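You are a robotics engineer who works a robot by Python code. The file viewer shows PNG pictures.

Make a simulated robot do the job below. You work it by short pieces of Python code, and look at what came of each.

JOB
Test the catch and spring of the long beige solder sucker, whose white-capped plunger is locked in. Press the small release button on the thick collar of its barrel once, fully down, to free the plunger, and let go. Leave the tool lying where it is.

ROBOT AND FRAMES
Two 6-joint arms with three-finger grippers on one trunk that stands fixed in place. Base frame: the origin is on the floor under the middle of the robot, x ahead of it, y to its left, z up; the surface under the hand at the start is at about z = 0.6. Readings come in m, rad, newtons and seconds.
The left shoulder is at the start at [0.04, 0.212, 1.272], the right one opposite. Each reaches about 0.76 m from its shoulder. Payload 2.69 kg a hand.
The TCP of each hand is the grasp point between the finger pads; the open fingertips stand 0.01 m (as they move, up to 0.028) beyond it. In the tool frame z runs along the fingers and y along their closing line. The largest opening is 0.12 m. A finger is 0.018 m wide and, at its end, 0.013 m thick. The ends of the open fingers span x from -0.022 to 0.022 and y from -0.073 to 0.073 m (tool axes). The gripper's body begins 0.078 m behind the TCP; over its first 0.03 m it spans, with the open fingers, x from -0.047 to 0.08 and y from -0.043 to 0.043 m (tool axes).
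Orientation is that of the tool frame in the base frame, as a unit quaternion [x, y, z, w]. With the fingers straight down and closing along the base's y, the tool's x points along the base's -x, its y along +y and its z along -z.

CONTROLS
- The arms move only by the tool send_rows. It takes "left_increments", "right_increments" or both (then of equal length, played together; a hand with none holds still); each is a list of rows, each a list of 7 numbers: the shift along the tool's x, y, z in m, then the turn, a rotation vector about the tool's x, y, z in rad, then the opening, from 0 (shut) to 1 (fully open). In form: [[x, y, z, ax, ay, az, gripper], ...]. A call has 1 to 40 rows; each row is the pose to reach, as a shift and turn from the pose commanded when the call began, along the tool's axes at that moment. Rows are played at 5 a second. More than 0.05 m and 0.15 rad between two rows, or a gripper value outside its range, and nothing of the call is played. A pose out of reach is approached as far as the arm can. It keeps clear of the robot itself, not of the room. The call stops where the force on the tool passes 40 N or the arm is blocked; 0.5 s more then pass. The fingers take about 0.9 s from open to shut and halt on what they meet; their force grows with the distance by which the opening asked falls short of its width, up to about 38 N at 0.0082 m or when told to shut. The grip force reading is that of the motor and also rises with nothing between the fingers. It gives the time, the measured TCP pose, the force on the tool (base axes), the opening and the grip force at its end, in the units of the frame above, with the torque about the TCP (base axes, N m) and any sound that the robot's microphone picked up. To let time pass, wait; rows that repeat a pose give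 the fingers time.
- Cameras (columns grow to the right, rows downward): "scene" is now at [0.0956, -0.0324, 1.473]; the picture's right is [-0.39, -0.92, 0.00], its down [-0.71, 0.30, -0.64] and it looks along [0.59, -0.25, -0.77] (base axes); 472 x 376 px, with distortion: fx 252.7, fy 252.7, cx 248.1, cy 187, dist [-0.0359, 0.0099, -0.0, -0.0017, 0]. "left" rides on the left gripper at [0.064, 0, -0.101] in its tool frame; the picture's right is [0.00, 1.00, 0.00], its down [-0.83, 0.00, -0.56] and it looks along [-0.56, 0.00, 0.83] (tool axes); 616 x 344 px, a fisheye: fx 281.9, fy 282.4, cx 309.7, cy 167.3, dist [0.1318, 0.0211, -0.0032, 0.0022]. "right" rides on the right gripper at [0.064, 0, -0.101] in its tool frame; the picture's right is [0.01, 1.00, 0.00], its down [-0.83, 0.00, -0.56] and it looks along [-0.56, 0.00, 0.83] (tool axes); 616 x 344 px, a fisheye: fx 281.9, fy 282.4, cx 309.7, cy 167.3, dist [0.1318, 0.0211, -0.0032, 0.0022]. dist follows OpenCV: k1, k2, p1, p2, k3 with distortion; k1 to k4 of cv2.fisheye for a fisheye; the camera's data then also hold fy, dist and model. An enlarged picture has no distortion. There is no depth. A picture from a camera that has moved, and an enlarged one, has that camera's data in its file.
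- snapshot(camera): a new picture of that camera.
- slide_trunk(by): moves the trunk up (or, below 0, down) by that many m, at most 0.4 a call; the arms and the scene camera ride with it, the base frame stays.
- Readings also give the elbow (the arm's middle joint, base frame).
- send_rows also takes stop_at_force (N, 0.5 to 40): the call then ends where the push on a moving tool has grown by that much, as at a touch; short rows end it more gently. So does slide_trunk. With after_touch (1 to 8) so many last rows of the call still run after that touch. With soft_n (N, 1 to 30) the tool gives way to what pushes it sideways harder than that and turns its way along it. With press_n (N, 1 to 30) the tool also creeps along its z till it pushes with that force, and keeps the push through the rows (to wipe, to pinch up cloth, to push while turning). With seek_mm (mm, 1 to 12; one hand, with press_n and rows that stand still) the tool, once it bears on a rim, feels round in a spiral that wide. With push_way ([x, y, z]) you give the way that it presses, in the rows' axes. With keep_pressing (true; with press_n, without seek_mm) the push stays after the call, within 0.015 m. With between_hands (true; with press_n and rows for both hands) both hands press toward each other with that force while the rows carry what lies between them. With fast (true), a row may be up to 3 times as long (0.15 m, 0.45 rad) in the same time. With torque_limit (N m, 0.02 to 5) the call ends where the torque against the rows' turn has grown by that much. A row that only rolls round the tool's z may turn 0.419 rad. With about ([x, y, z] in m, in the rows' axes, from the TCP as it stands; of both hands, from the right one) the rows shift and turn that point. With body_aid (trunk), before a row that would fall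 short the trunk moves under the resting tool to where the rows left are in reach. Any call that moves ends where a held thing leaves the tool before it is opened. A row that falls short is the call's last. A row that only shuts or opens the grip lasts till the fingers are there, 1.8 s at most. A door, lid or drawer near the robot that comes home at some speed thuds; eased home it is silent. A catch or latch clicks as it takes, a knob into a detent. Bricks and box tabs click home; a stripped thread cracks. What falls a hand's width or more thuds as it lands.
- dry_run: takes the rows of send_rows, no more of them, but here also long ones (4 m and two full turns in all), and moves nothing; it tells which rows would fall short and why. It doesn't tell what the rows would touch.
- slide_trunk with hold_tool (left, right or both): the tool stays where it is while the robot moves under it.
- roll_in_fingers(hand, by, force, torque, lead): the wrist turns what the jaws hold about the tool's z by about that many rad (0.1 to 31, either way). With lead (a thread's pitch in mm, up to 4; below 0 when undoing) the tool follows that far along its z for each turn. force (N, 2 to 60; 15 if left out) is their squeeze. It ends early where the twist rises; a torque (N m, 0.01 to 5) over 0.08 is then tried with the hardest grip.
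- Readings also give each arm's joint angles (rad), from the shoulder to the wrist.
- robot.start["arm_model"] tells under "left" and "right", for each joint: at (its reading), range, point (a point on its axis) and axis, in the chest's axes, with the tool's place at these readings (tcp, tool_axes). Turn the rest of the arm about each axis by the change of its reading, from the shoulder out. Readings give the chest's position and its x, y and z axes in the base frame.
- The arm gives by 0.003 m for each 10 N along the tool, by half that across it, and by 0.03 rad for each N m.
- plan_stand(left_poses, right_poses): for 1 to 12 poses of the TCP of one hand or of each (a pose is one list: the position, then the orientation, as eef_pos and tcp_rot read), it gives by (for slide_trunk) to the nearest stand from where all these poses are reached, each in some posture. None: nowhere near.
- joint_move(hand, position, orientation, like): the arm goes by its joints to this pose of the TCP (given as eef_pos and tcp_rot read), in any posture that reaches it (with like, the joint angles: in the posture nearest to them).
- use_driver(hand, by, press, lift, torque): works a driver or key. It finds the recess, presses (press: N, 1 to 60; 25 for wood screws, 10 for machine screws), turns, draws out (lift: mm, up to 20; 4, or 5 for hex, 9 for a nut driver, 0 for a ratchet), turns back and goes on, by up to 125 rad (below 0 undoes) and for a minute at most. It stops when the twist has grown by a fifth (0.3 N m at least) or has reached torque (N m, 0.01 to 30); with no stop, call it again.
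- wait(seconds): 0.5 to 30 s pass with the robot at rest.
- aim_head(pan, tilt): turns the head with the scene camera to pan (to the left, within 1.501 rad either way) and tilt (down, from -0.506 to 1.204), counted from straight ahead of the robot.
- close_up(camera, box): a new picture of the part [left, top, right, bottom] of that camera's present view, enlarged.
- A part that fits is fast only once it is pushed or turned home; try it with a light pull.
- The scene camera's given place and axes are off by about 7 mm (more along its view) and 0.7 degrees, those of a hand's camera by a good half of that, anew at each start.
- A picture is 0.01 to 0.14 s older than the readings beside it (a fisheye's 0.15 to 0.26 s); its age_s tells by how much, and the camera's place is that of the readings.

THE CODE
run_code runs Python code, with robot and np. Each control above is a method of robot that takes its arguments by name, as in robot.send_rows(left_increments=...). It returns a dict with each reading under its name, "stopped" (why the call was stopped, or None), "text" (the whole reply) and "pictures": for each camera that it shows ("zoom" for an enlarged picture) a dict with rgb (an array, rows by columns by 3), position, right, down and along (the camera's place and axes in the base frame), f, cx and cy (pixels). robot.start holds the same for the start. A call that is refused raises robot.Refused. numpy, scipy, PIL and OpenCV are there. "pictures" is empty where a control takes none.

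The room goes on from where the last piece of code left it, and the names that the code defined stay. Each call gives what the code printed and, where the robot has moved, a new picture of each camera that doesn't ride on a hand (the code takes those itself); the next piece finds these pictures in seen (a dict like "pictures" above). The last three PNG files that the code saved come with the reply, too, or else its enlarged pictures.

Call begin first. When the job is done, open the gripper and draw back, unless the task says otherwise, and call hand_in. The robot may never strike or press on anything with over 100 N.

Request:
begin()

```text
The code runs in /workdir/runs/start0.
time: 0.0
left_eef_pos: [0.4542, 0.2131, 0.8884]
left_tcp_rot: [0.0, 1.0, -0.001, -0.001]
left_contact_force: [-0.6, -0.9, -0.4]
left_torque: [-0.01, 0.0, 0.04]
left_grip_width: 0.12
left_grasp_force: 0.1
left_joint angles: [0.578, 0.0, 0.0, 1.391, 0.0, -1.969, 0.0]
left_elbow: [0.2219, 0.2108, 1.0404]
right_eef_pos: [0.3296, -0.4165, 0.8979]
right_tcp_rot: [0.0, 1.0, 0.0, 0.0]
right_contact_force: [0.2, 0.8, -0.4]
right_torque: [-0.03, -0.04, -0.01]
right_grip_width: 0.1199
right_grasp_force: 0.0
right_joint angles: [0.127, 0.826, 0.0, 1.751, 0.85, -1.82, 0.134]
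right_elbow: [0.0935, -0.4282, 1.0754]
trunk travel left (down, up): [-0.399, 0.099]
chest position: [0.0009, -0.0007, 1.2721]
chest axes: [[1.0, 0.0, -0.0002], [0.0, 1.0, 0.0001], [0.0002, -0.0001, 1.0]]
head pan, tilt: [-0.403, 0.88]
at 0 s; pictures: scene
```

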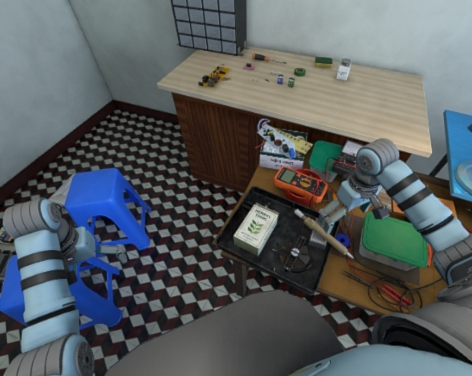

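```python
import json
print(robot.start.keys())
print(robot.start["arm_model"])
from PIL import Image
r=robot.close_up(camera="scene", box=[270,180,380,280])
print(r["text"])
z=r["pictures"]["zoom"]
print({k:v for k,v in z.items() if k!='rgb'}, z['rgb'].shape)
Image.fromarray(z['rgb']).save('z0.png')
r=robot.snapshot(camera="right")
p=r["pictures"]["right"]
print({k:v for k,v in p.items() if k!='rgb'})
Image.fromarray(p['rgb']).save('r0.png')
r=robot.close_up(camera="scene", box=[210,110,472,330])
Image.fromarray(r["pictures"]["zoom"]['rgb']).save('z1.png')
```

```text
dict_keys(['stopped', 'text', 'time', 'left_eef_pos', 'left_tcp_rot', 'left_contact_force', 'left_torque', 'left_grip_width', 'left_grasp_force', 'left_joint angles', 'left_elbow', 'right_eef_pos', 'right_tcp_rot', 'right_contact_force', 'right_torque', 'right_grip_width', 'right_grasp_force', 'right_joint angles', 'right_elbow', 'trunk travel left (down, up)', 'chest position', 'chest axes', 'head pan, tilt', 'pictures', 'arm_model'])
{'left': {'at': [0.57735, 0.0, 0.0, 1.39155, 0.0, -1.96891, 0.0], 'range': [[-1.15192, 2.96706], [-0.40143, 2.56563], [0.0, 0.0], [0.03491, 2.51327], [-2.86234, 2.86234], [-2.00713, 2.00713], [-3.00197, 3.00197]], 'point': [[0.0398, 0.1475, 0.0001], [0.0398, 0.2122, 0.0001], [0.0878, 0.2122, -0.0736], [0.2231, 0.2122, -0.2304], [0.3043, 0.2122, -0.2263], [0.454, 0.2122, -0.1633], [0.454, 0.2122, -0.2183]], 'axis': [[0.0, -1.0, 0.0001], [0.8378, 0.0001, 0.546], [0.0, 0.0, 0.0], [0.0, -1.0, 0.0001], [-0.9217, -0.0001, -0.3879], [0.0, -1.0, 0.0001], [-0.0002, 0.0001, 1.0]], 'slides': [False, False, False, False, False, False, False], 'tcp': [0.454, 0.2122, -0.3837], 'tool_axes': [[-1.0, 0.0, -0.0002], [0.0, 1.0, -0.0001], [0.0002, -0.0001, -1.0]]}, 'right': {'at': [0.12776, 0.82554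, 0.0, 1.75074, 0.8505, -1.81968, 0.13526], 'range': [[-1.15192, 2.96706], [-0.40143, 2.56563], [0.0, 0.0], [0.03491, 2.51327], [-2.86234, 2.86234], [-2.00713, 2.00713], [-3.00197, 3.00197]], 'point': [[0.0398, -0.1472, 0.0001], [0.0398, -0.2119, 0.0001], [0.0474, -0.2765, -0.059], [0.0926, -0.4273, -0.1935], [0.1733, -0.4373, -0.1924], [0.3293, -0.416, -0.1525], [0.3293, -0.416, -0.2075]], 'axis': [[0.0, -1.0, 0.0001], [-0.9918, 0.0, -0.1275], [0.0, 0.0, 0.0], [-0.0937, -0.6781, 0.729], [0.9603, 0.1316, 0.2459], [0.1356, -0.9908, 0.0007], [-0.0004, -0.0008, -1.0]], 'slides': [False, False, False, False, False, False, False], 'tcp': [0.3292, -0.4161, -0.3729], 'tool_axes': [[-1.0, -0.0008, 0.0004], [-0.0008, 1.0, -0.0008], [-0.0004, -0.0008, -1.0]]}}
3.71 times; it has an f, cx and cy of its own
{'position': array([ 0.0956, -0.0324,  1.473 ]), 'right': array([-0.393 , -0.9195,  0.    ]), 'down': array([-0.7085,  0.3028, -0.6374]), 'along': array([ 0.5861, -0.2505, -0.7705]), 'f': 936.7, 'cx': -53.2, 'cy': 26.2, 'age_s': 0.039} (376, 472, 3)
{'position': array([ 0.2648, -0.4161,  1.0004]), 'right': array([-6.6e-03,  1.0e+00,  6.0e-04]), 'down': array([0.8319, 0.0052, 0.5548]), 'along': array([ 0.5548,  0.0041, -0.8319]), 'f': 281.9, 'cx': 309.7, 'cy': 167.3, 'fy': 282.4, 'dist': array([ 0.1318,  0.0211, -0.0032,  0.0022]), 'model': 'fisheye', 'age_s': 0.235}
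at 0 s; pictures: z0.png, r0.png, z1.png
```

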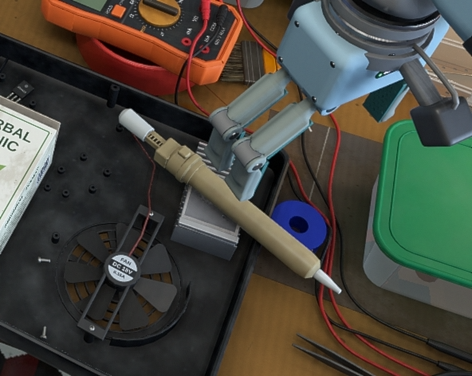

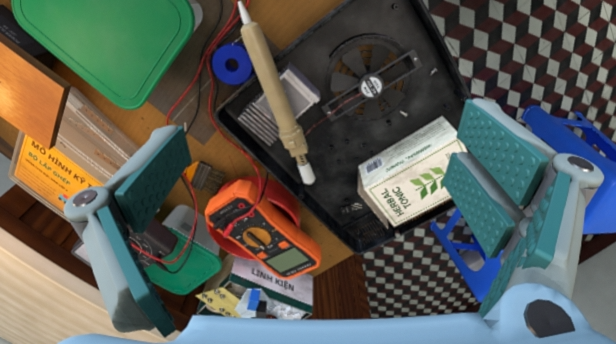

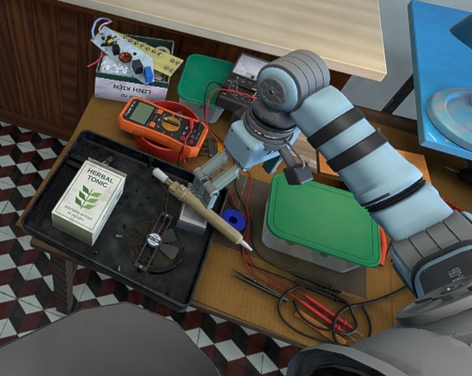

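```python
def info(p): return {k:v for k,v in p.items() if k!='rgb'}
def cu(cam,box,name):
    r=robot.close_up(camera=cam, box=box)
    z=r["pictures"]["zoom"]
    Image.fromarray(z['rgb']).save(name)
    print(name, r['text'], info(z))
    return z
zA=cu("scene",[288,203,348,251],'a.png')
zB=cu("right",[230,100,370,195],'b.png')
zC=cu("right",[170,0,400,200],'c.png')
```

```text
a.png 7.74 times; it has an f, cx and cy of its own {'position': array([ 0.0956, -0.0324,  1.473 ]), 'right': array([-0.393 , -0.9195,  0.    ]), 'down': array([-0.7085,  0.3028, -0.6374]), 'along': array([ 0.5861, -0.2505, -0.7705]), 'f': 1956.5, 'cx': -309.4, 'cy': -123.9, 'age_s': 0.039}
b.png 4.29 times; it has an f, cx and cy of its own {'position': array([ 0.2648, -0.4161,  1.0004]), 'right': array([-6.6e-03,  1.0e+00,  6.0e-04]), 'down': array([0.8319, 0.0052, 0.5548]), 'along': array([ 0.5548,  0.0041, -0.8319]), 'f': 1209.5, 'cx': 351.6, 'cy': 395.3, 'age_s': 0.235}
c.png 2.39 times; it has an f, cx and cy of its own {'position': array([ 0.2648, -0.4161,  1.0004]), 'right': array([-6.6e-03,  1.0e+00,  6.0e-04]), 'down': array([0.8319, 0.0052, 0.5548]), 'along': array([ 0.5548,  0.0041, -0.8319]), 'f': 673.9, 'cx': 378.6, 'cy': 493.1, 'age_s': 0.235}
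at 0 s; pictures: a.png, b.png, c.png
```

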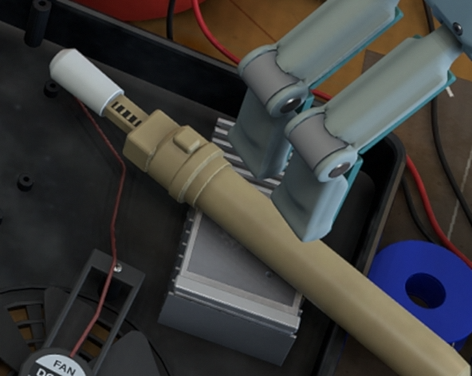

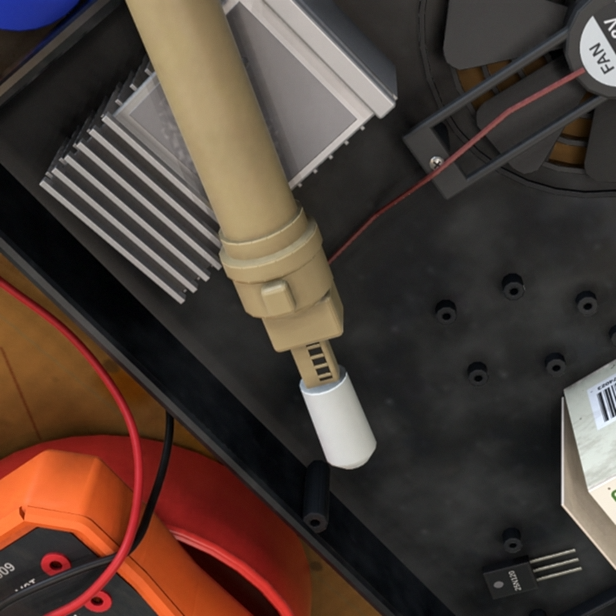

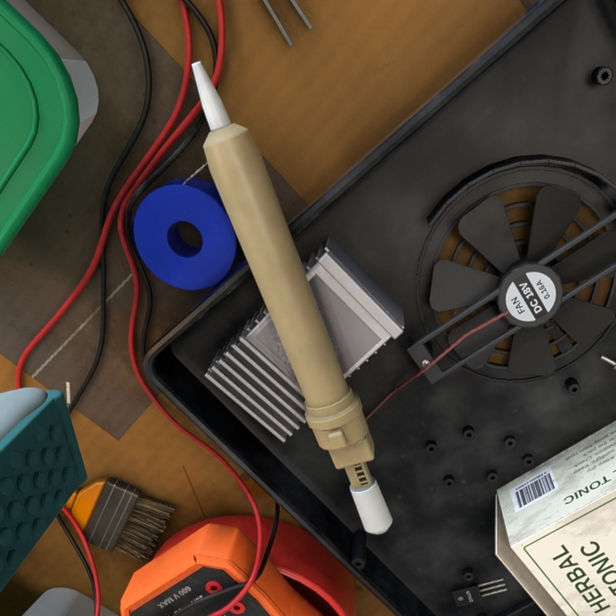

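```python
def ray(p,u,v):
    d=p['along']+p['right']*(u-p['cx'])/p['f']+p['down']*(v-p['cy'])/p['f']
    return np.array(p['position']), d/np.linalg.norm(d)
def tri(*rays):
    A=np.zeros((3,3));b=np.zeros(3)
    for o,d in rays:
        M=np.eye(3)-np.outer(d,d);A+=M;b+=M@o
    x=np.linalg.solve(A,b)
    return x,[round(float(np.linalg.norm(np.cross(x-o,d))),4) for o,d in rays]
def proj(p,X):
    d=np.array(X)-p['position']
    return np.array([p['cx']+p['f']*(d@p['right'])/(d@p['along']),p['cy']+p['f']*(d@p['down'])/(d@p['along'])])
np.set_printoptions(precision=4,suppress=True)
print('btn',tri(ray(zA,187,139),ray(zB,277,297)))
print('cap',tri(ray(zA,58,62),ray(zB,355,458)))
print('tip',tri(ray(z,339,292),ray(zC,197,63)))
print('fanscrew',tri(ray(zA,118,267),ray(zB,436,162)))
print('fan',tri(ray(z,121,268),ray(zC,532,296)))
print('hs corner',tri(ray(zA,298,329),ray(zC,329,243)))
print('hs corner2',tri(ray(zA,167,290),ray(zB,392,103)))
print('spool',tri(ray(zA,426,291),ray(zC,184,238)))
```

```text
btn (array([ 0.4495, -0.4387,  0.6822]), [0.0069, 0.0069])
cap (array([ 0.5249, -0.4149,  0.6599]), [0.0057, 0.0057])
tip (array([ 0.2738, -0.484 ,  0.694 ]), [0.0028, 0.0028])
fanscrew (array([ 0.4177, -0.389 ,  0.6511]), [0.0058, 0.0058])
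fan (array([ 0.38  , -0.3342,  0.6503]), [0.0057, 0.0057])
hs corner (array([ 0.3487, -0.4371,  0.6766]), [0.007, 0.007])
hs corner2 (array([ 0.3977, -0.4029,  0.6538]), [0.0057, 0.0057])
spool (array([ 0.3471, -0.5068,  0.6668]), [0.005, 0.005])
at 0 s; pictures: none, as the robot has not moved
```

```python
from scipy.spatial.transform import Rotation as R, Slerp
import cv2
S=dict(robot.start)
last={'left':(np.array(S['left_eef_pos']),R.from_quat(S['left_tcp_rot'])),'right':(np.array(S['right_eef_pos']),R.from_quat(S['right_tcp_rot']))}
grip={'left':1.0,'right':1.0}
def upd(r):
    global S
    S=r
    for h in ('left','right'):
        if h+'_eef_pos' in r:
            last[h]=(np.array(r[h+'_eef_pos']),R.from_quat(r[h+'_tcp_rot']))
def mkrows(h,pos,rot=None,g=None,step=0.03,astep=0.1,n=None):
    p0,r0=last[h]
    if rot is None: rot=r0
    if g is None: g=grip[h]
    d=r0.inv().apply(np.array(pos)-p0)
    rv=(r0.inv()*rot).as_rotvec()
    if n is None: n=max(1,int(np.ceil(np.linalg.norm(d)/step)),int(np.ceil(np.linalg.norm(rv)/astep)))
    return [list(map(float,np.r_[d*(i+1)/n,rv*(i+1)/n,g])) for i in range(n)]
def brief(r,h):
    print(h,'t',r.get('time'),'stop',r.get('stopped'),'pos',r[h+'_eef_pos'],'rot',r[h+'_tcp_rot'],'F',r[h+'_contact_force'],'T',r[h+'_torque'],'w',r[h+'_grip_width'],'gf',r[h+'_grasp_force'])
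    for k in r:
        if 'sound' in k.lower() or 'hear' in k.lower(): print('  ',k,r[k])
def move(h,pos,rot=None,g=None,step=0.03,astep=0.1,n=None,**kw):
    rows=mkrows(h,pos,rot,g,step,astep,n)
    if g is not None: grip[h]=g
    r=robot.send_rows(**{h+'_increments':rows},**kw)
    upd(r);brief(r,h)
    return r
def snap(cam,name=None):
    p=robot.snapshot(camera=cam)['pictures'][cam]
    if name: Image.fromarray(p['rgb']).save(name)
    return p
def fproj(p,X):
    d=np.atleast_2d(X)-p['position']
    c=np.c_[d@p['right'],d@p['down'],d@p['along']]
    K=np.array([[p['f'],0,p['cx']],[0,p.get('fy',p['f']),p['cy']],[0,0,1]])
    if p.get('model')=='fisheye':
        uv,_=cv2.fisheye.projectPoints(c.reshape(-1,1,3),np.zeros(3),np.zeros(3),K,np.array(p['dist']))
    else:
        uv,_=cv2.projectPoints(c.reshape(-1,1,3),np.zeros(3),np.zeros(3),K,np.array(p.get('dist',np.zeros(5))))
    return uv.reshape(-1,2)
def look(cam,X,half,name):
    p=snap(cam)
    u,v=fproj(p,X)[0]
    H,W=p['rgb'].shape[:2]
    box=[int(max(0,u-half)),int(max(0,v-half)),int(min(W,u+half)),int(min(H,v+half))]
    zz=robot.close_up(camera=cam,box=box)['pictures']['zoom']
    Image.fromarray(zz['rgb']).save(name)
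    print(name,box,info(zz))
    return zz
Rdown=R.from_quat([0,1,0,0])
B=np.array([0.45,-0.438,0.682])
r=move('right',[0.40,-0.42,0.84],Rdown)
print(r['text'])
v1=look('right',B+[-0.02,0,0],80,'v1.png')
r=move('right',[0.42,-0.32,0.84],Rdown)
v2=look('right',B+[-0.02,0,0],80,'v2.png')
r=move('right',[0.42,-0.54,0.86],Rdown)
v3=look('right',B+[-0.02,0,0],80,'v3.png')
```

```text
right t 1.3 stop None pos [0.3991, -0.4195, 0.8407] rot [-0.001, 1.0, 0.002, -0.003] F [0.2, 0.2, 0.6] T [-0.05, 0.03, -0.03] w 0.1199 gf 0.1
time: 1.3
left_eef_pos: [0.4554, 0.2115, 0.8874]
left_tcp_rot: [0.0, 1.0, -0.001, -0.001]
left_contact_force: [-0.4, 0.7, 0.0]
left_torque: [-0.03, 0.02, -0.08]
left_grip_width: 0.12
left_grasp_force: 0.1
left_joint angles: [0.578, 0.0, 0.0, 1.391, -0.002, -1.967, 0.0]
left_elbow: [0.2219, 0.2108, 1.0404]
right_eef_pos: [0.3991, -0.4195, 0.8407]
right_tcp_rot: [-0.001, 1.0, 0.002, -0.003]
right_contact_force: [0.2, 0.2, 0.6]
right_torque: [-0.05, 0.03, -0.03]
right_grip_width: 0.1199
right_grasp_force: 0.1
right_joint angles: [0.414, 0.553, 0.0, 1.246, 0.508, -1.709, -0.171]
right_elbow: [0.1684, -0.3648, 1.0542]
right joints allow a turn about the tool's z of: [3.142, -2.793]
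trunk travel left (down, up): [-0.399, 0.099]
chest position: [0.0015, -0.0001, 1.2711]
chest axes: [[1.0, 0.0, -0.0008], [0.0, 1.0, 0.0001], [0.0008, -0.0001, 1.0]]
head pan, tilt: [-0.403, 0.88]
v1.png [208, 18, 368, 178] {'position': array([ 0.3369, -0.4195,  0.9421]), 'right': array([-0.0075,  1.    ,  0.0039]), 'down': array([0.8341, 0.0042, 0.5516]), 'along': array([ 0.5516,  0.0073, -0.8341]), 'f': 1002.7, 'cx': 393.9, 'cy': 576.9, 'age_s': 0.231}
right t 2.6 stop None pos [0.4187, -0.3194, 0.8395] rot [0.0, 1.0, -0.003, 0.001] F [-0.4, 0.8, 0.0] T [-0.04, -0.01, 0.0] w 0.1199 gf 0.0
v2.png [107, 0, 267, 160] {'position': array([ 0.3553, -0.3187,  0.9409]), 'right': array([-0.0032,  1.    , -0.0065]), 'down': array([0.8296, 0.0063, 0.5583]), 'along': array([ 0.5584, -0.0036, -0.8296]), 'f': 861.2, 'cx': 747.0, 'cy': 626.8, 'age_s': 0.254}
right t 4.8 stop None pos [0.422, -0.5326, 0.8585] rot [0.0, 1.0, 0.0, 0.003] F [0.1, 0.5, 0.3] T [0.0, 0.04, -0.02] w 0.1199 gf 0.1
v3.png [324, 0, 484, 153] {'position': array([ 0.3575, -0.5329,  0.9589]), 'right': array([-0.0048,  1.    , -0.0008]), 'down': array([0.8291, 0.0045, 0.559 ]), 'along': array([ 0.559 ,  0.002 , -0.8291]), 'f': 916.1, 'cx': -46.8, 'cy': 648.4, 'age_s': 0.231}
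at 5 s; pictures: scene, v1.png, v2.png, v3.png
```

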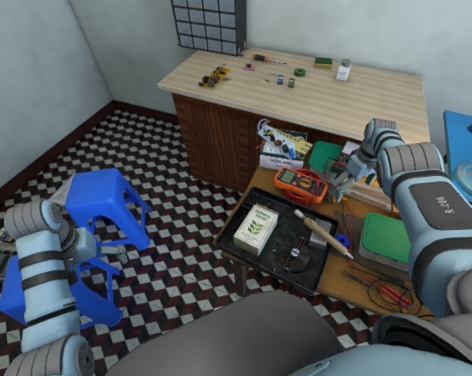

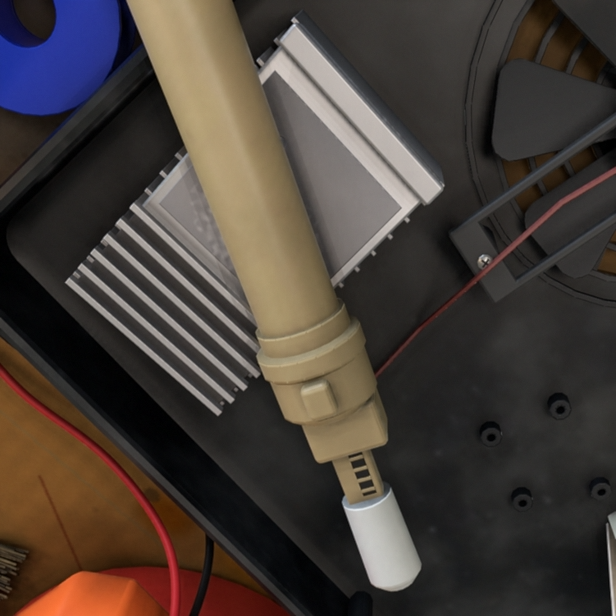

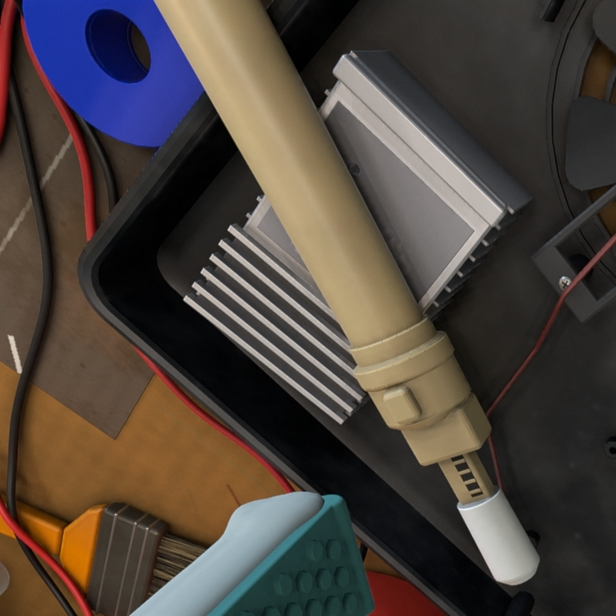

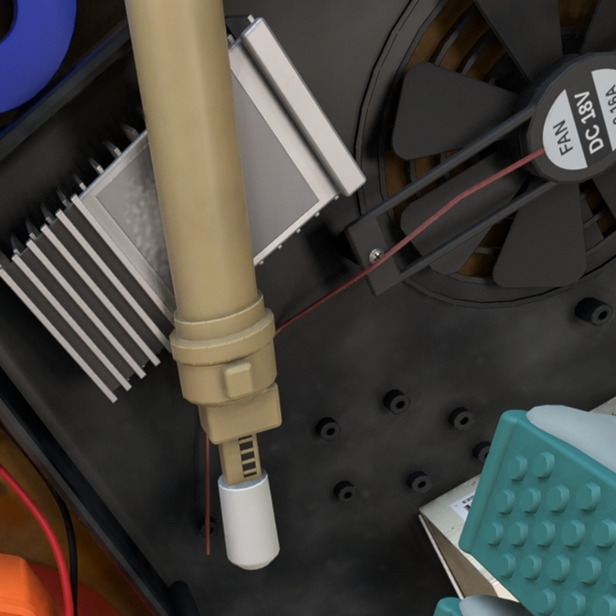

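```python
print(r['text'])
def T(name,*a):
    x,e=tri(*[ray(p,*uv) for p,uv in a]); print(name,x,e); return x
btn=T('btn',(v1,(317,399)),(v2,(399,404)),(v3,(238,380)),(zB,(277,297)))
T('screw',(v1,(484,261)),(v2,(565,283)),(v3,(376,256)),(zB,(436,162)))
T('hs fin corner',(v1,(219,414)),(v2,(342,423)),(v3,(113,401)),(zB,(182,302)))
T('hs fin corner2',(v1,(67,282)),(v2,(184,299)),(zB,(41,184)))
T('hs corner3',(v1,(425,204)),(v2,(492,226)),(v3,(347,196)),(zB,(381,117)))
T('hs corner4',(v1,(295,25)),(v2,(347,55)),(v3,(252,24)))
T('cap end',(v1,(396,582)),(v2,(519,577)),(v3,(254,562)))
T('block corner L',(v1,(318,461)),(v2,(423,464)),(v3,(213,442)))
T('block corner R',(v1,(387,441)),(v2,(481,447)),(v3,(281,426)))
T('post',(v1,(491,433)),(v3,(328,429)),(zB,(446,311)))
T('spool',(v2,(117,45)),(zC,(184,238)))
```

```text
time: 4.8
left_eef_pos: [0.4545, 0.2111, 0.8874]
left_tcp_rot: [0.0, 1.0, -0.001, -0.001]
left_contact_force: [1.1, -0.6, -0.5]
left_torque: [0.05, 0.01, 0.0]
left_grip_width: 0.12
left_grasp_force: 0.1
left_joint angles: [0.576, 0.0, 0.0, 1.384, 0.0, -1.96, 0.0]
left_elbow: [0.2254, 0.2123, 1.0435]
right_eef_pos: [0.422, -0.5326, 0.8585]
right_tcp_rot: [0.0, 1.0, 0.0, 0.003]
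right_contact_force: [0.1, 0.5, 0.3]
right_torque: [0.0, 0.04, -0.02]
right_grip_width: 0.1199
right_grasp_force: 0.1
right_joint angles: [0.995, 0.646, 0.0, 0.185, 0.351, -1.292, -0.663]
right_elbow: [0.2515, -0.3873, 1.1716]
right hand out of reach, approached as far as the arm can: row 8 (row 8: the arm is stretched; short by 0.007 m and 0.0 rad)
right joints allow a turn about the tool's z of: [3.665, -2.269]
trunk travel left (down, up): [-0.399, 0.099]
chest position: [0.0009, 0.0012, 1.2744]
chest axes: [[1.0, 0.0, -0.0001], [0.0, 1.0, -0.0002], [0.0001, 0.0002, 1.0]]
head pan, tilt: [-0.403, 0.88]
btn [ 0.4556 -0.4389  0.6588] [0.0042, 0.0012, 0.0029, 0.0008]
screw [ 0.425  -0.3867  0.6196] [0.0045, 0.0015, 0.0035, 0.0005]
hs fin corner [ 0.4732 -0.4741  0.6304] [0.0044, 0.0013, 0.0035, 0.0005]
hs fin corner2 [ 0.4315 -0.5193  0.6263] [0.0032, 0.002, 0.0014]
hs corner3 [ 0.4047 -0.4062  0.632 ] [0.0047, 0.0015, 0.0036, 0.0007]
hs corner4 [ 0.3586 -0.444   0.6271] [0.0044, 0.0016, 0.0032]
cap end [ 0.5337 -0.4141  0.6414] [0.0041, 0.0017, 0.0033]
block corner L [ 0.482  -0.4402  0.6478] [0.0041, 0.0016, 0.0035]
block corner R [ 0.4752 -0.4176  0.6483] [0.0037, 0.0016, 0.003]
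post [ 0.4933 -0.3801  0.6019] [0.004, 0.0028, 0.0018]
spool [ 0.3556 -0.5239  0.6077] [0.0003, 0.0003]
at 5 s; pictures: none, as the robot has not moved
```

```python
pl=snap('left','l0.png'); print(info(pl))
print(robot.plan_stand(right_poses=[[0.456,-0.439,0.67,0,1,0,0],[0.456,-0.439,0.80,0,1,0,0]])['text'])
sA=cu('scene',[0,140,236,376],'s0.png')
sB=cu('scene',[260,180,380,290],'s1.png')
```

```text
{'position': array([0.3903, 0.2122, 0.9892]), 'right': array([0.0026, 1.    , 0.0006]), 'down': array([ 0.8302, -0.0025,  0.5574]), 'along': array([ 0.5574, -0.001 , -0.8302]), 'f': 281.9, 'cx': 309.7, 'cy': 167.3, 'fy': 282.4, 'dist': array([ 0.1318,  0.0211, -0.0032,  0.0022]), 'model': 'fisheye', 'age_s': 0.235}
by: -0.3
s0.png 1.55 times; it has an f, cx and cy of its own {'position': array([ 0.0954, -0.032 ,  1.4751]), 'right': array([-0.393 , -0.9195,  0.0002]), 'down': array([-0.7084,  0.3027, -0.6376]), 'along': array([ 0.5862, -0.2507, -0.7704]), 'f': 392.0, 'cx': 396.9, 'cy': 74.4, 'age_s': 0.034}
s1.png 3.37 times; it has an f, cx and cy of its own {'position': array([ 0.0954, -0.032 ,  1.4751]), 'right': array([-0.393 , -0.9195,  0.0002]), 'down': array([-0.7084,  0.3027, -0.6376]), 'along': array([ 0.5862, -0.2507, -0.7704]), 'f': 851.2, 'cx': -10.2, 'cy': 23.8, 'age_s': 0.034}
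at 5 s; pictures: scene, l0.png, s0.png, s1.png
```

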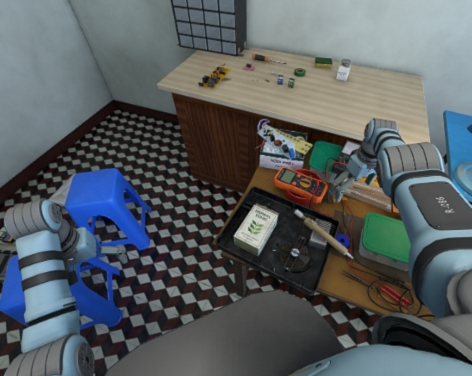

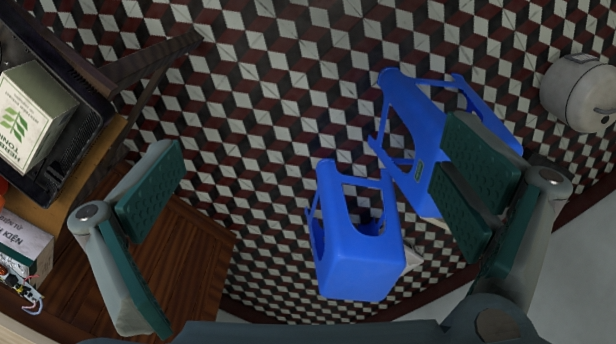

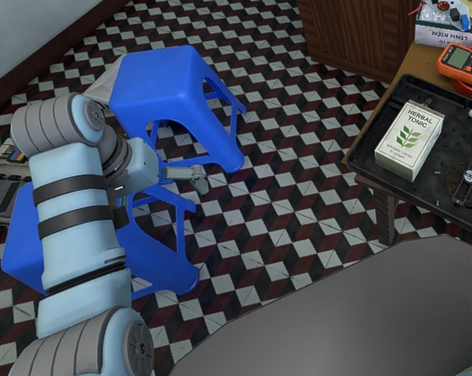

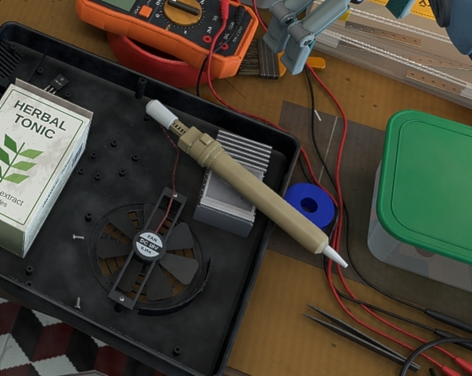

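```python
r=move('right',[0.43,-0.43,0.83],Rdown)
r=robot.slide_trunk(by=-0.25,hold_tool='right'); upd(r); print(r['text'])
```

```text
right t 6.2 stop None pos [0.4303, -0.4288, 0.8303] rot [0.002, 1.0, -0.002, 0.001] F [-0.6, -0.3, 0.1] T [0.02, 0.03, 0.01] w 0.1199 gf 0.1
time: 8.6
left_eef_pos: [0.4548, 0.2124, 0.7762]
left_tcp_rot: [0.0, 1.0, -0.001, -0.001]
left_contact_force: [0.4, 1.1, 0.4]
left_torque: [0.04, 0.05, -0.02]
left_grip_width: 0.12
left_grasp_force: 0.0
left_joint angles: [0.578, 0.0, 0.0, 1.389, -0.002, -1.967, 0.0]
left_elbow: [0.2242, 0.2144, 0.9307]
right_eef_pos: [0.4306, -0.4293, 0.8306]
right_tcp_rot: [0.001, 1.0, -0.001, -0.001]
right_contact_force: [0.1, -0.6, 0.7]
right_torque: [0.01, -0.01, 0.0]
right_grip_width: 0.1199
right_grasp_force: 0.2
right_joint angles: [0.637, 0.6, 0.0, 1.285, 0.511, -1.965, -0.175]
right_elbow: [0.2073, -0.3749, 0.982]
right hand out of reach, approached as far as the arm can: row 1
trunk travel left (down, up): [-0.286, 0.211]
chest position: [-0.0002, -0.0004, 1.1601]
chest axes: [[1.0, 0.0, -0.0002], [0.0, 1.0, 0.0002], [0.0002, -0.0002, 1.0]]
head pan, tilt: [-0.403, 0.88]
at 9 s; pictures: scene
```

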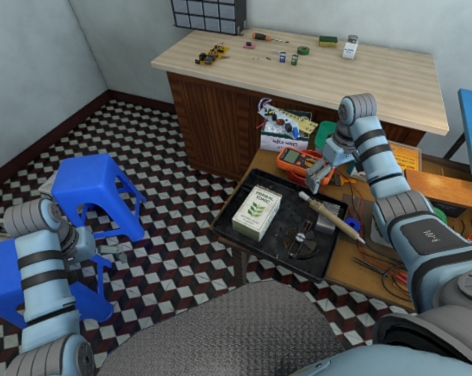

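```python
r=robot.slide_trunk(by=-0.07); upd(r); brief(r,'right')
B=np.array([0.4556,-0.4389,0.6588])
def settle():
    r=robot.wait(seconds=0.6); upd(r); return r
r=move('right',[0.40,-0.44,0.75],Rdown); settle()
w1=look('right',B,55,'w1.png'); W1=snap('right')
r=move('right',[0.42,-0.38,0.75],Rdown); settle()
w2=look('right',B,55,'w2.png'); W2=snap('right')
r=move('right',[0.42,-0.50,0.75],Rdown); settle()
w3=look('right',B,55,'w3.png'); W3=snap('right')
print(r['text'])
```

```text
right t 10.0 stop None pos [0.4304, -0.4303, 0.7612] rot [0.001, 1.0, -0.001, -0.001] F [-0.1, 0.1, 0.0] T [0.0, -0.02, -0.03] w 0.1199 gf 0.2
right t 10.9 stop None pos [0.3988, -0.4396, 0.7491] rot [0.001, 1.0, -0.002, 0.0] F [0.0, -0.7, -0.3] T [0.01, 0.0, 0.02] w 0.1199 gf 0.1
w1.png [253, 104, 363, 214] {'position': array([ 0.3358, -0.4383,  0.8502]), 'right': array([-0.0037,  1.    , -0.0022]), 'down': array([0.8323, 0.0043, 0.5544]), 'along': array([ 0.5544,  0.0003, -0.8323]), 'f': 1550.9, 'cx': 317.2, 'cy': 354.9, 'age_s': 0.227}
right t 12.3 stop None pos [0.4177, -0.3902, 0.7485] rot [-0.004, 1.0, 0.002, 0.0] F [0.6, 0.5, -0.7] T [0.0, -0.02, -0.02] w 0.1199 gf 0.1
w2.png [188, 85, 298, 195] {'position': array([ 0.3533, -0.3911,  0.8482]), 'right': array([-0.0139,  0.9999,  0.0083]), 'down': array([0.8305, 0.0069, 0.557 ]), 'along': array([ 0.5569,  0.0146, -0.8304]), 'f': 1484.2, 'cx': 677.5, 'cy': 461.0, 'age_s': 0.24}
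right t 14.2 stop None pos [0.4167, -0.5016, 0.7489] rot [0.0, 1.0, 0.004, 0.002] F [0.6, 0.1, 0.7] T [-0.06, -0.01, -0.03] w 0.1199 gf 0.0
w3.png [332, 84, 442, 194] {'position': array([ 0.3525, -0.501 ,  0.8498]), 'right': array([-0.004 ,  1.    ,  0.0033]), 'down': array([0.8276, 0.0015, 0.5613]), 'along': array([ 0.5612,  0.005 , -0.8276]), 'f': 1465.2, 'cx': -116.7, 'cy': 465.3, 'age_s': 0.251}
time: 14.2
left_eef_pos: [0.4555, 0.2112, 0.7062]
left_tcp_rot: [0.0, 1.0, -0.001, -0.001]
left_contact_force: [0.4, -0.1, 0.4]
left_torque: [0.01, -0.04, 0.01]
left_grip_width: 0.12
left_grasp_force: 0.0
left_joint angles: [0.578, 0.0, 0.0, 1.391, 0.0, -1.969, 0.0]
left_elbow: [0.2245, 0.2106, 0.8606]
right_eef_pos: [0.4167, -0.5016, 0.7489]
right_tcp_rot: [0.0, 1.0, 0.004, 0.002]
right_contact_force: [0.6, 0.1, 0.7]
right_torque: [-0.06, -0.01, -0.03]
right_grip_width: 0.1199
right_grasp_force: 0.0
right_joint angles: [0.672, 0.726, 0.0, 1.038, 0.574, -1.812, -0.351]
right_elbow: [0.1987, -0.4069, 0.9344]
right joints allow a turn about the tool's z of: [3.316, -2.618]
trunk travel left (down, up): [-0.216, 0.281]
chest position: [0.0003, -0.0016, 1.0899]
chest axes: [[1.0, 0.0, -0.0002], [0.0, 1.0, 0.0005], [0.0002, -0.0005, 1.0]]
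head pan, tilt: [-0.403, 0.88]
at 15 s; pictures: scene, w1.png, w2.png, w3.png
```

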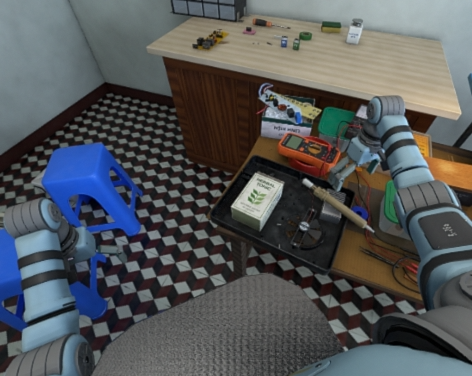

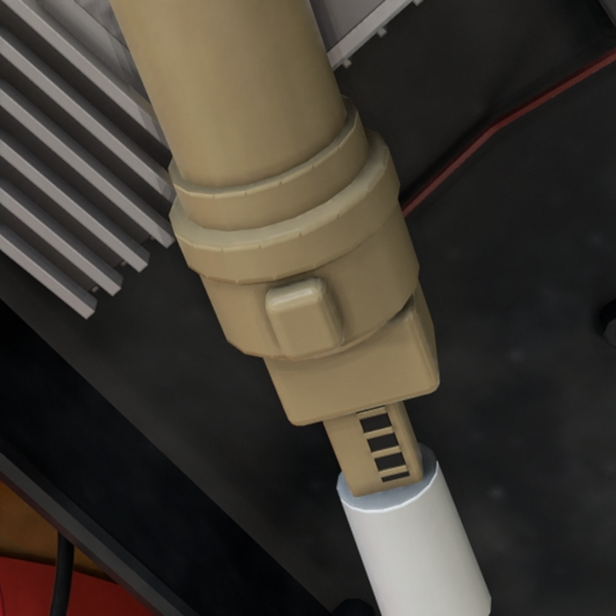

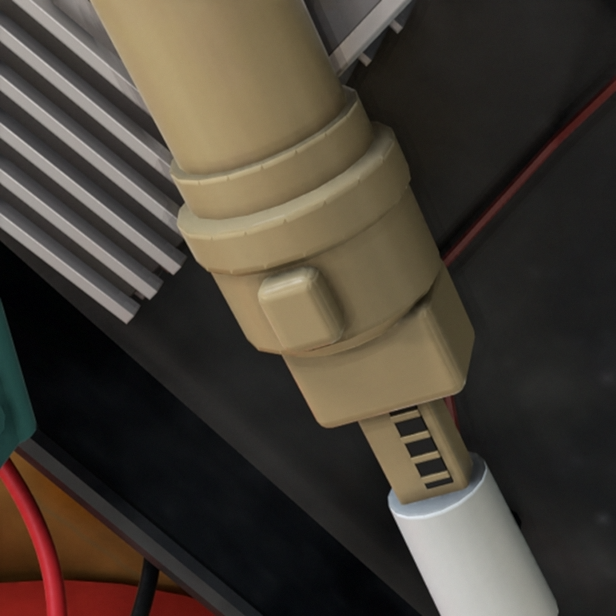

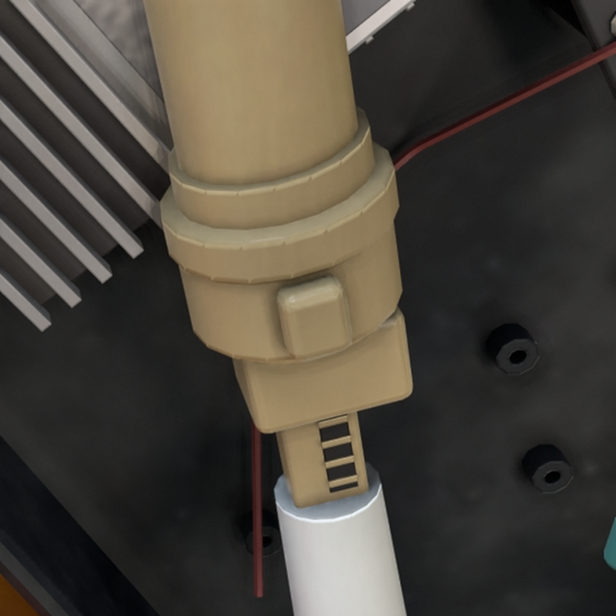

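```python
T('btn',(w1,(303,319)),(w2,(298,312)),(w3,(317,322)))
T('block L',(w1,(295,422)),(w2,(325,425)),(w3,(262,429)))
T('block R',(w1,(437,386)),(w2,(461,390)),(w3,(411,393)))
T('fin1',(w1,(88,317)),(w2,(127,322)),(w3,(43,330)))
T('fin4',(w1,(167,246)),(w2,(174,273)),(w3,(136,257)))
T('rod L',(w1,(354,495)),(w2,(405,503)),(w3,(298,505)))
T('rod R',(w1,(422,479)),(w2,(468,485)),(w3,(368,490)))
r=move('right',[0.43,-0.47,0.78],Rdown)
for ang in (-75,105):
    for tilt in (0,25):
        Rz=R.from_euler('z',ang,degrees=True)*Rdown*R.from_euler('y',-tilt,degrees=True)
        cam=Rz.apply([0.064,0,-0.101]); al=Rz.apply([-0.56,0,0.83])
        pos=B-al*0.23-cam
        rows=mkrows('right',pos,Rz)
        print(ang,tilt,pos,al,len(rows)); print(robot.dry_run(right_increments=rows)['text'])
```

```text
btn [ 0.4496 -0.4399  0.6701] [0.0004, 0.0007, 0.0005]
block L [ 0.4748 -0.4413  0.659 ] [0.0006, 0.0007, 0.0001]
block R [ 0.4674 -0.4201  0.6603] [0.0004, 0.0005, 0.0002]
fin1 [ 0.4664 -0.4742  0.6428] [0.0005, 0.0007, 0.0002]
fin4 [ 0.4511 -0.4615  0.65  ] [0.0014, 0.0021, 0.001]
rod L [ 0.4928 -0.4317  0.6541] [0.0008, 0.0008, 0.0002]
rod R [ 0.4888 -0.4211  0.6551] [0.0006, 0.001, 0.0004]
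right t 15.7 stop None pos [0.4301, -0.4687, 0.7806] rot [0.0, 1.0, -0.002, -0.002] F [-0.8, -0.3, 0.8] T [0.06, -0.02, -0.01] w 0.1199 gf 0.1
-75 0 [ 0.4388 -0.3763  0.7487] [ 0.1449 -0.5409 -0.83  ] 14
every row is in reach
-75 25 [ 0.4306 -0.3455  0.7129] [ 0.2221 -0.8291 -0.5156] 14
every row is in reach
105 0 [ 0.4724 -0.5015  0.7487] [-0.1449  0.5409 -0.83  ] 19
every row is in reach
105 25 [ 0.4806 -0.5323  0.7129] [-0.2221  0.8291 -0.5156] 19
right hand would fall short: row 9, 10, 11, 12, 13, 14, 15, 16, 17, 18, 19 (row 9: the arm is stretched; short by 0.004 m and 0.035 rad; no clear posture reaches the last pose from here; with body_aid the robot looks for a place from which the rows are in reach)
at 16 s; pictures: scene
```

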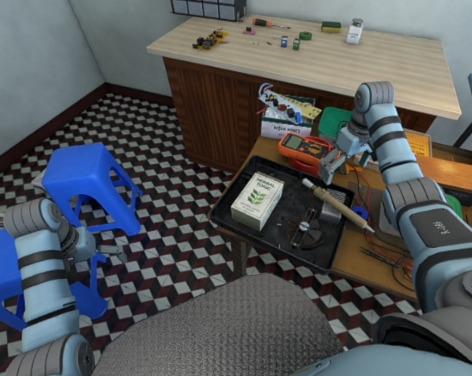

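```python
B=np.array([0.452,-0.4395,0.666])
def viewpose(ang,tilt,dist):
    Rz=R.from_euler('z',ang,degrees=True)*Rdown*R.from_euler('y',-tilt,degrees=True)
    cam=Rz.apply([0.064,0,-0.101]); al=Rz.apply([-0.56,0,0.83])
    return B-al*dist-cam,Rz
pos,Rz=viewpose(-75,0,0.22); r=move('right',pos,Rz); settle()
x1=look('right',B,55,'x1.png'); X1=snap('right')
pos,Rz=viewpose(-75,25,0.23); r=move('right',pos,Rz); settle()
x2=look('right',B,55,'x2.png'); X2=snap('right','X2.png')
print(r['text'])
```

```text
right t 18.9 stop None pos [0.4377, -0.3836, 0.7474] rot [0.61, 0.793, -0.002, 0.002] F [-0.7, -0.4, -0.2] T [-0.01, -0.02, 0.02] w 0.1199 gf 0.1
x1.png [253, 112, 363, 222] {'position': array([ 0.421 , -0.32  ,  0.8487]), 'right': array([ 0.9649,  0.2627, -0.001 ]), 'down': array([ 0.2183, -0.7998,  0.5592]), 'along': array([ 0.1461, -0.5399, -0.829 ]), 'f': 1554.4, 'cx': 317.2, 'cy': 309.6, 'age_s': 0.253}
right t 21.1 stop None pos [0.4276, -0.3448, 0.7215] rot [0.597, 0.774, -0.13, 0.17] F [0.8, -0.9, 0.6] T [-0.04, 0.02, 0.01] w 0.1199 gf 0.0
x2.png [254, 114, 364, 224] {'position': array([ 0.4009, -0.2461,  0.786 ]), 'right': array([ 0.9658,  0.2593, -0.0038]), 'down': array([ 0.1384, -0.5032,  0.853 ]), 'along': array([ 0.2193, -0.8244, -0.5218]), 'f': 1554.4, 'cx': 311.7, 'cy': 298.1, 'age_s': 0.23}
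time: 21.1
left_eef_pos: [0.4555, 0.2113, 0.7063]
left_tcp_rot: [0.0, 1.0, -0.001, -0.001]
left_contact_force: [-0.3, 0.6, 0.3]
left_torque: [-0.01, -0.01, 0.0]
left_grip_width: 0.12
left_grasp_force: 0.1
left_joint angles: [0.578, -0.002, 0.0, 1.391, -0.002, -1.969, 0.0]
left_elbow: [0.2245, 0.2106, 0.8606]
right_eef_pos: [0.4276, -0.3448, 0.7215]
right_tcp_rot: [0.597, 0.774, -0.13, 0.17]
right_contact_force: [0.8, -0.9, 0.6]
right_torque: [-0.04, 0.02, 0.01]
right_grip_width: 0.1199
right_grasp_force: 0.0
right_joint angles: [0.405, 0.141, 0.0, 1.655, -0.298, -1.915, 1.143]
right_elbow: [0.1801, -0.2534, 0.8343]
right joints allow a turn about the tool's z of: [1.745, -4.014]
trunk travel left (down, up): [-0.216, 0.281]
chest position: [0.0003, -0.0014, 1.0899]
chest axes: [[1.0, 0.0, -0.0002], [0.0, 1.0, 0.0003], [0.0002, -0.0003, 1.0]]
head pan, tilt: [-0.403, 0.88]
at 22 s; pictures: scene, x1.png, x2.png, X2.png
```

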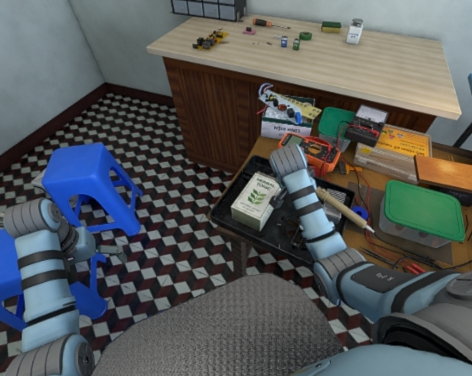

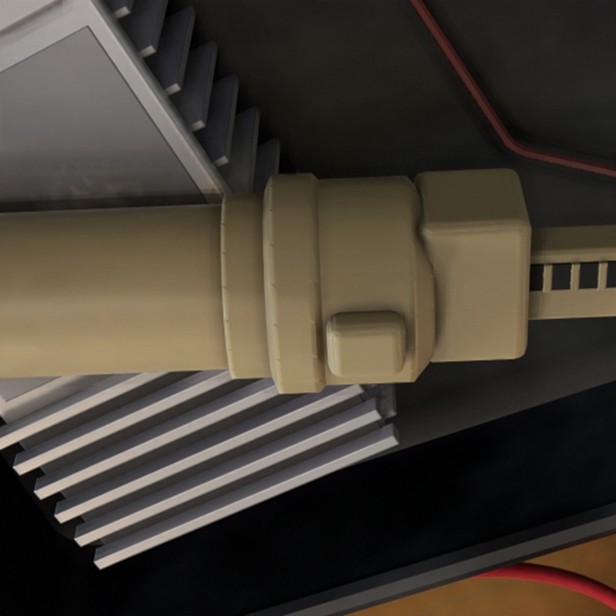

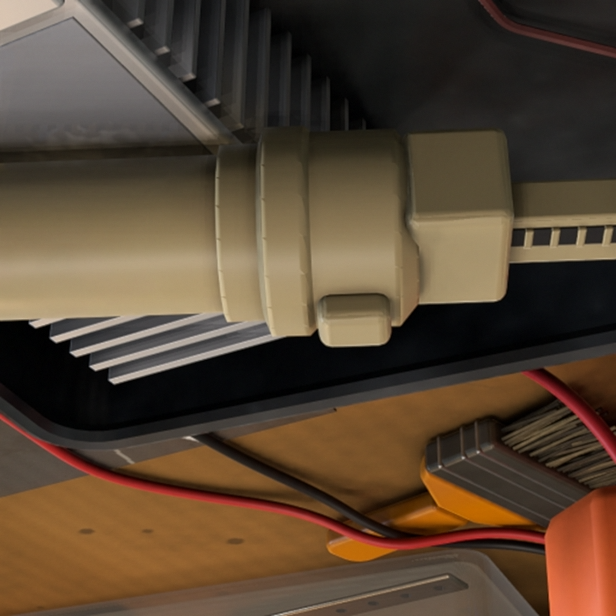

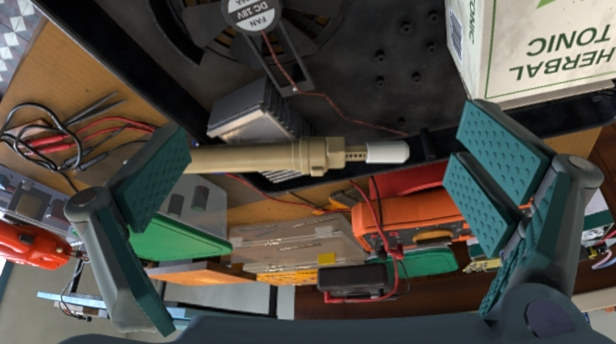

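```python
x2b=look('right',B+[-0.02,-0.005,0],110,'x2b.png')
pos,Rz=viewpose(-75,0,0.24); r=move('right',pos,Rz)
r=move('right',[0.44,-0.46,0.775],R.from_euler('z',15,degrees=True)*Rdown); settle()
y0=look('right',B,55,'y0.png'); Y0=snap('right')
pos,Rz=viewpose(105,0,0.23); r=move('right',pos,Rz); settle()
y1=look('right',B,55,'y1.png'); Y1=snap('right')
print(r['text'])
```

```text
x2b.png [174, 59, 394, 279] {'position': array([ 0.4009, -0.2461,  0.786 ]), 'right': array([ 0.9658,  0.2593, -0.0038]), 'down': array([ 0.1384, -0.5032,  0.853 ]), 'along': array([ 0.2193, -0.8244, -0.5218]), 'f': 730.7, 'cx': 383.5, 'cy': 302.8, 'age_s': 0.23}
right t 22.7 stop None pos [0.4303, -0.3546, 0.7379] rot [0.605, 0.786, -0.076, 0.104] F [-0.2, -0.3, 0.4] T [0.0, -0.01, 0.0] w 0.1199 gf 0.0
right t 26.3 stop None pos [0.4399, -0.4606, 0.7728] rot [-0.13, 0.992, 0.001, 0.0] F [0.7, 0.9, 1.0] T [-0.01, 0.01, -0.01] w 0.1199 gf 0.2
y0.png [277, 51, 387, 161] {'position': array([ 0.3777, -0.4786,  0.8752]), 'right': array([-0.2606,  0.9654,  0.0008]), 'down': array([0.8034, 0.2164, 0.5547]), 'along': array([ 0.5353,  0.1451, -0.8321]), 'f': 1500.3, 'cx': 181.8, 'cy': 649.3, 'age_s': 0.248}
right t 30.7 stop None pos [0.468, -0.5032, 0.757] rot [0.796, -0.605, 0.0, 0.0] F [-0.1, 0.8, 0.7] T [0.04, 0.0, -0.02] w 0.1199 gf 0.0
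y1.png [253, 113, 363, 223] {'position': array([ 0.4861, -0.5641,  0.8581]), 'right': array([-0.9629, -0.2699,  0.0016]), 'down': array([-0.2236,  0.8013,  0.5549]), 'along': array([-0.151 ,  0.534 , -0.8319]), 'f': 1554.4, 'cx': 317.2, 'cy': 303.7, 'age_s': 0.235}
time: 30.7
left_eef_pos: [0.4555, 0.2114, 0.7062]
left_tcp_rot: [0.0, 1.0, -0.001, -0.001]
left_contact_force: [0.0, 1.2, -0.4]
left_torque: [0.02, 0.0, 0.03]
left_grip_width: 0.12
left_grasp_force: 0.1
left_joint angles: [0.578, -0.002, 0.0, 1.391, -0.002, -1.969, 0.0]
left_elbow: [0.2245, 0.2106, 0.8606]
right_eef_pos: [0.468, -0.5032, 0.757]
right_tcp_rot: [0.796, -0.605, 0.0, 0.0]
right_contact_force: [-0.1, 0.8, 0.7]
right_torque: [0.04, 0.0, -0.02]
right_grip_width: 0.1199
right_grasp_force: 0.0
right_joint angles: [1.052, 0.597, 0.0, 0.487, 0.283, -1.614, -2.361]
right_elbow: [0.2652, -0.3754, 0.9947]
right joints allow a turn about the tool's z of: [5.236, -0.524]
trunk travel left (down, up): [-0.216, 0.281]
chest position: [0.0003, -0.0012, 1.0899]
chest axes: [[1.0, 0.0, -0.0002], [0.0, 1.0, 0.0001], [0.0002, -0.0001, 1.0]]
head pan, tilt: [-0.403, 0.88]
at 31 s; pictures: scene, x2b.png, y0.png, y1.png
```

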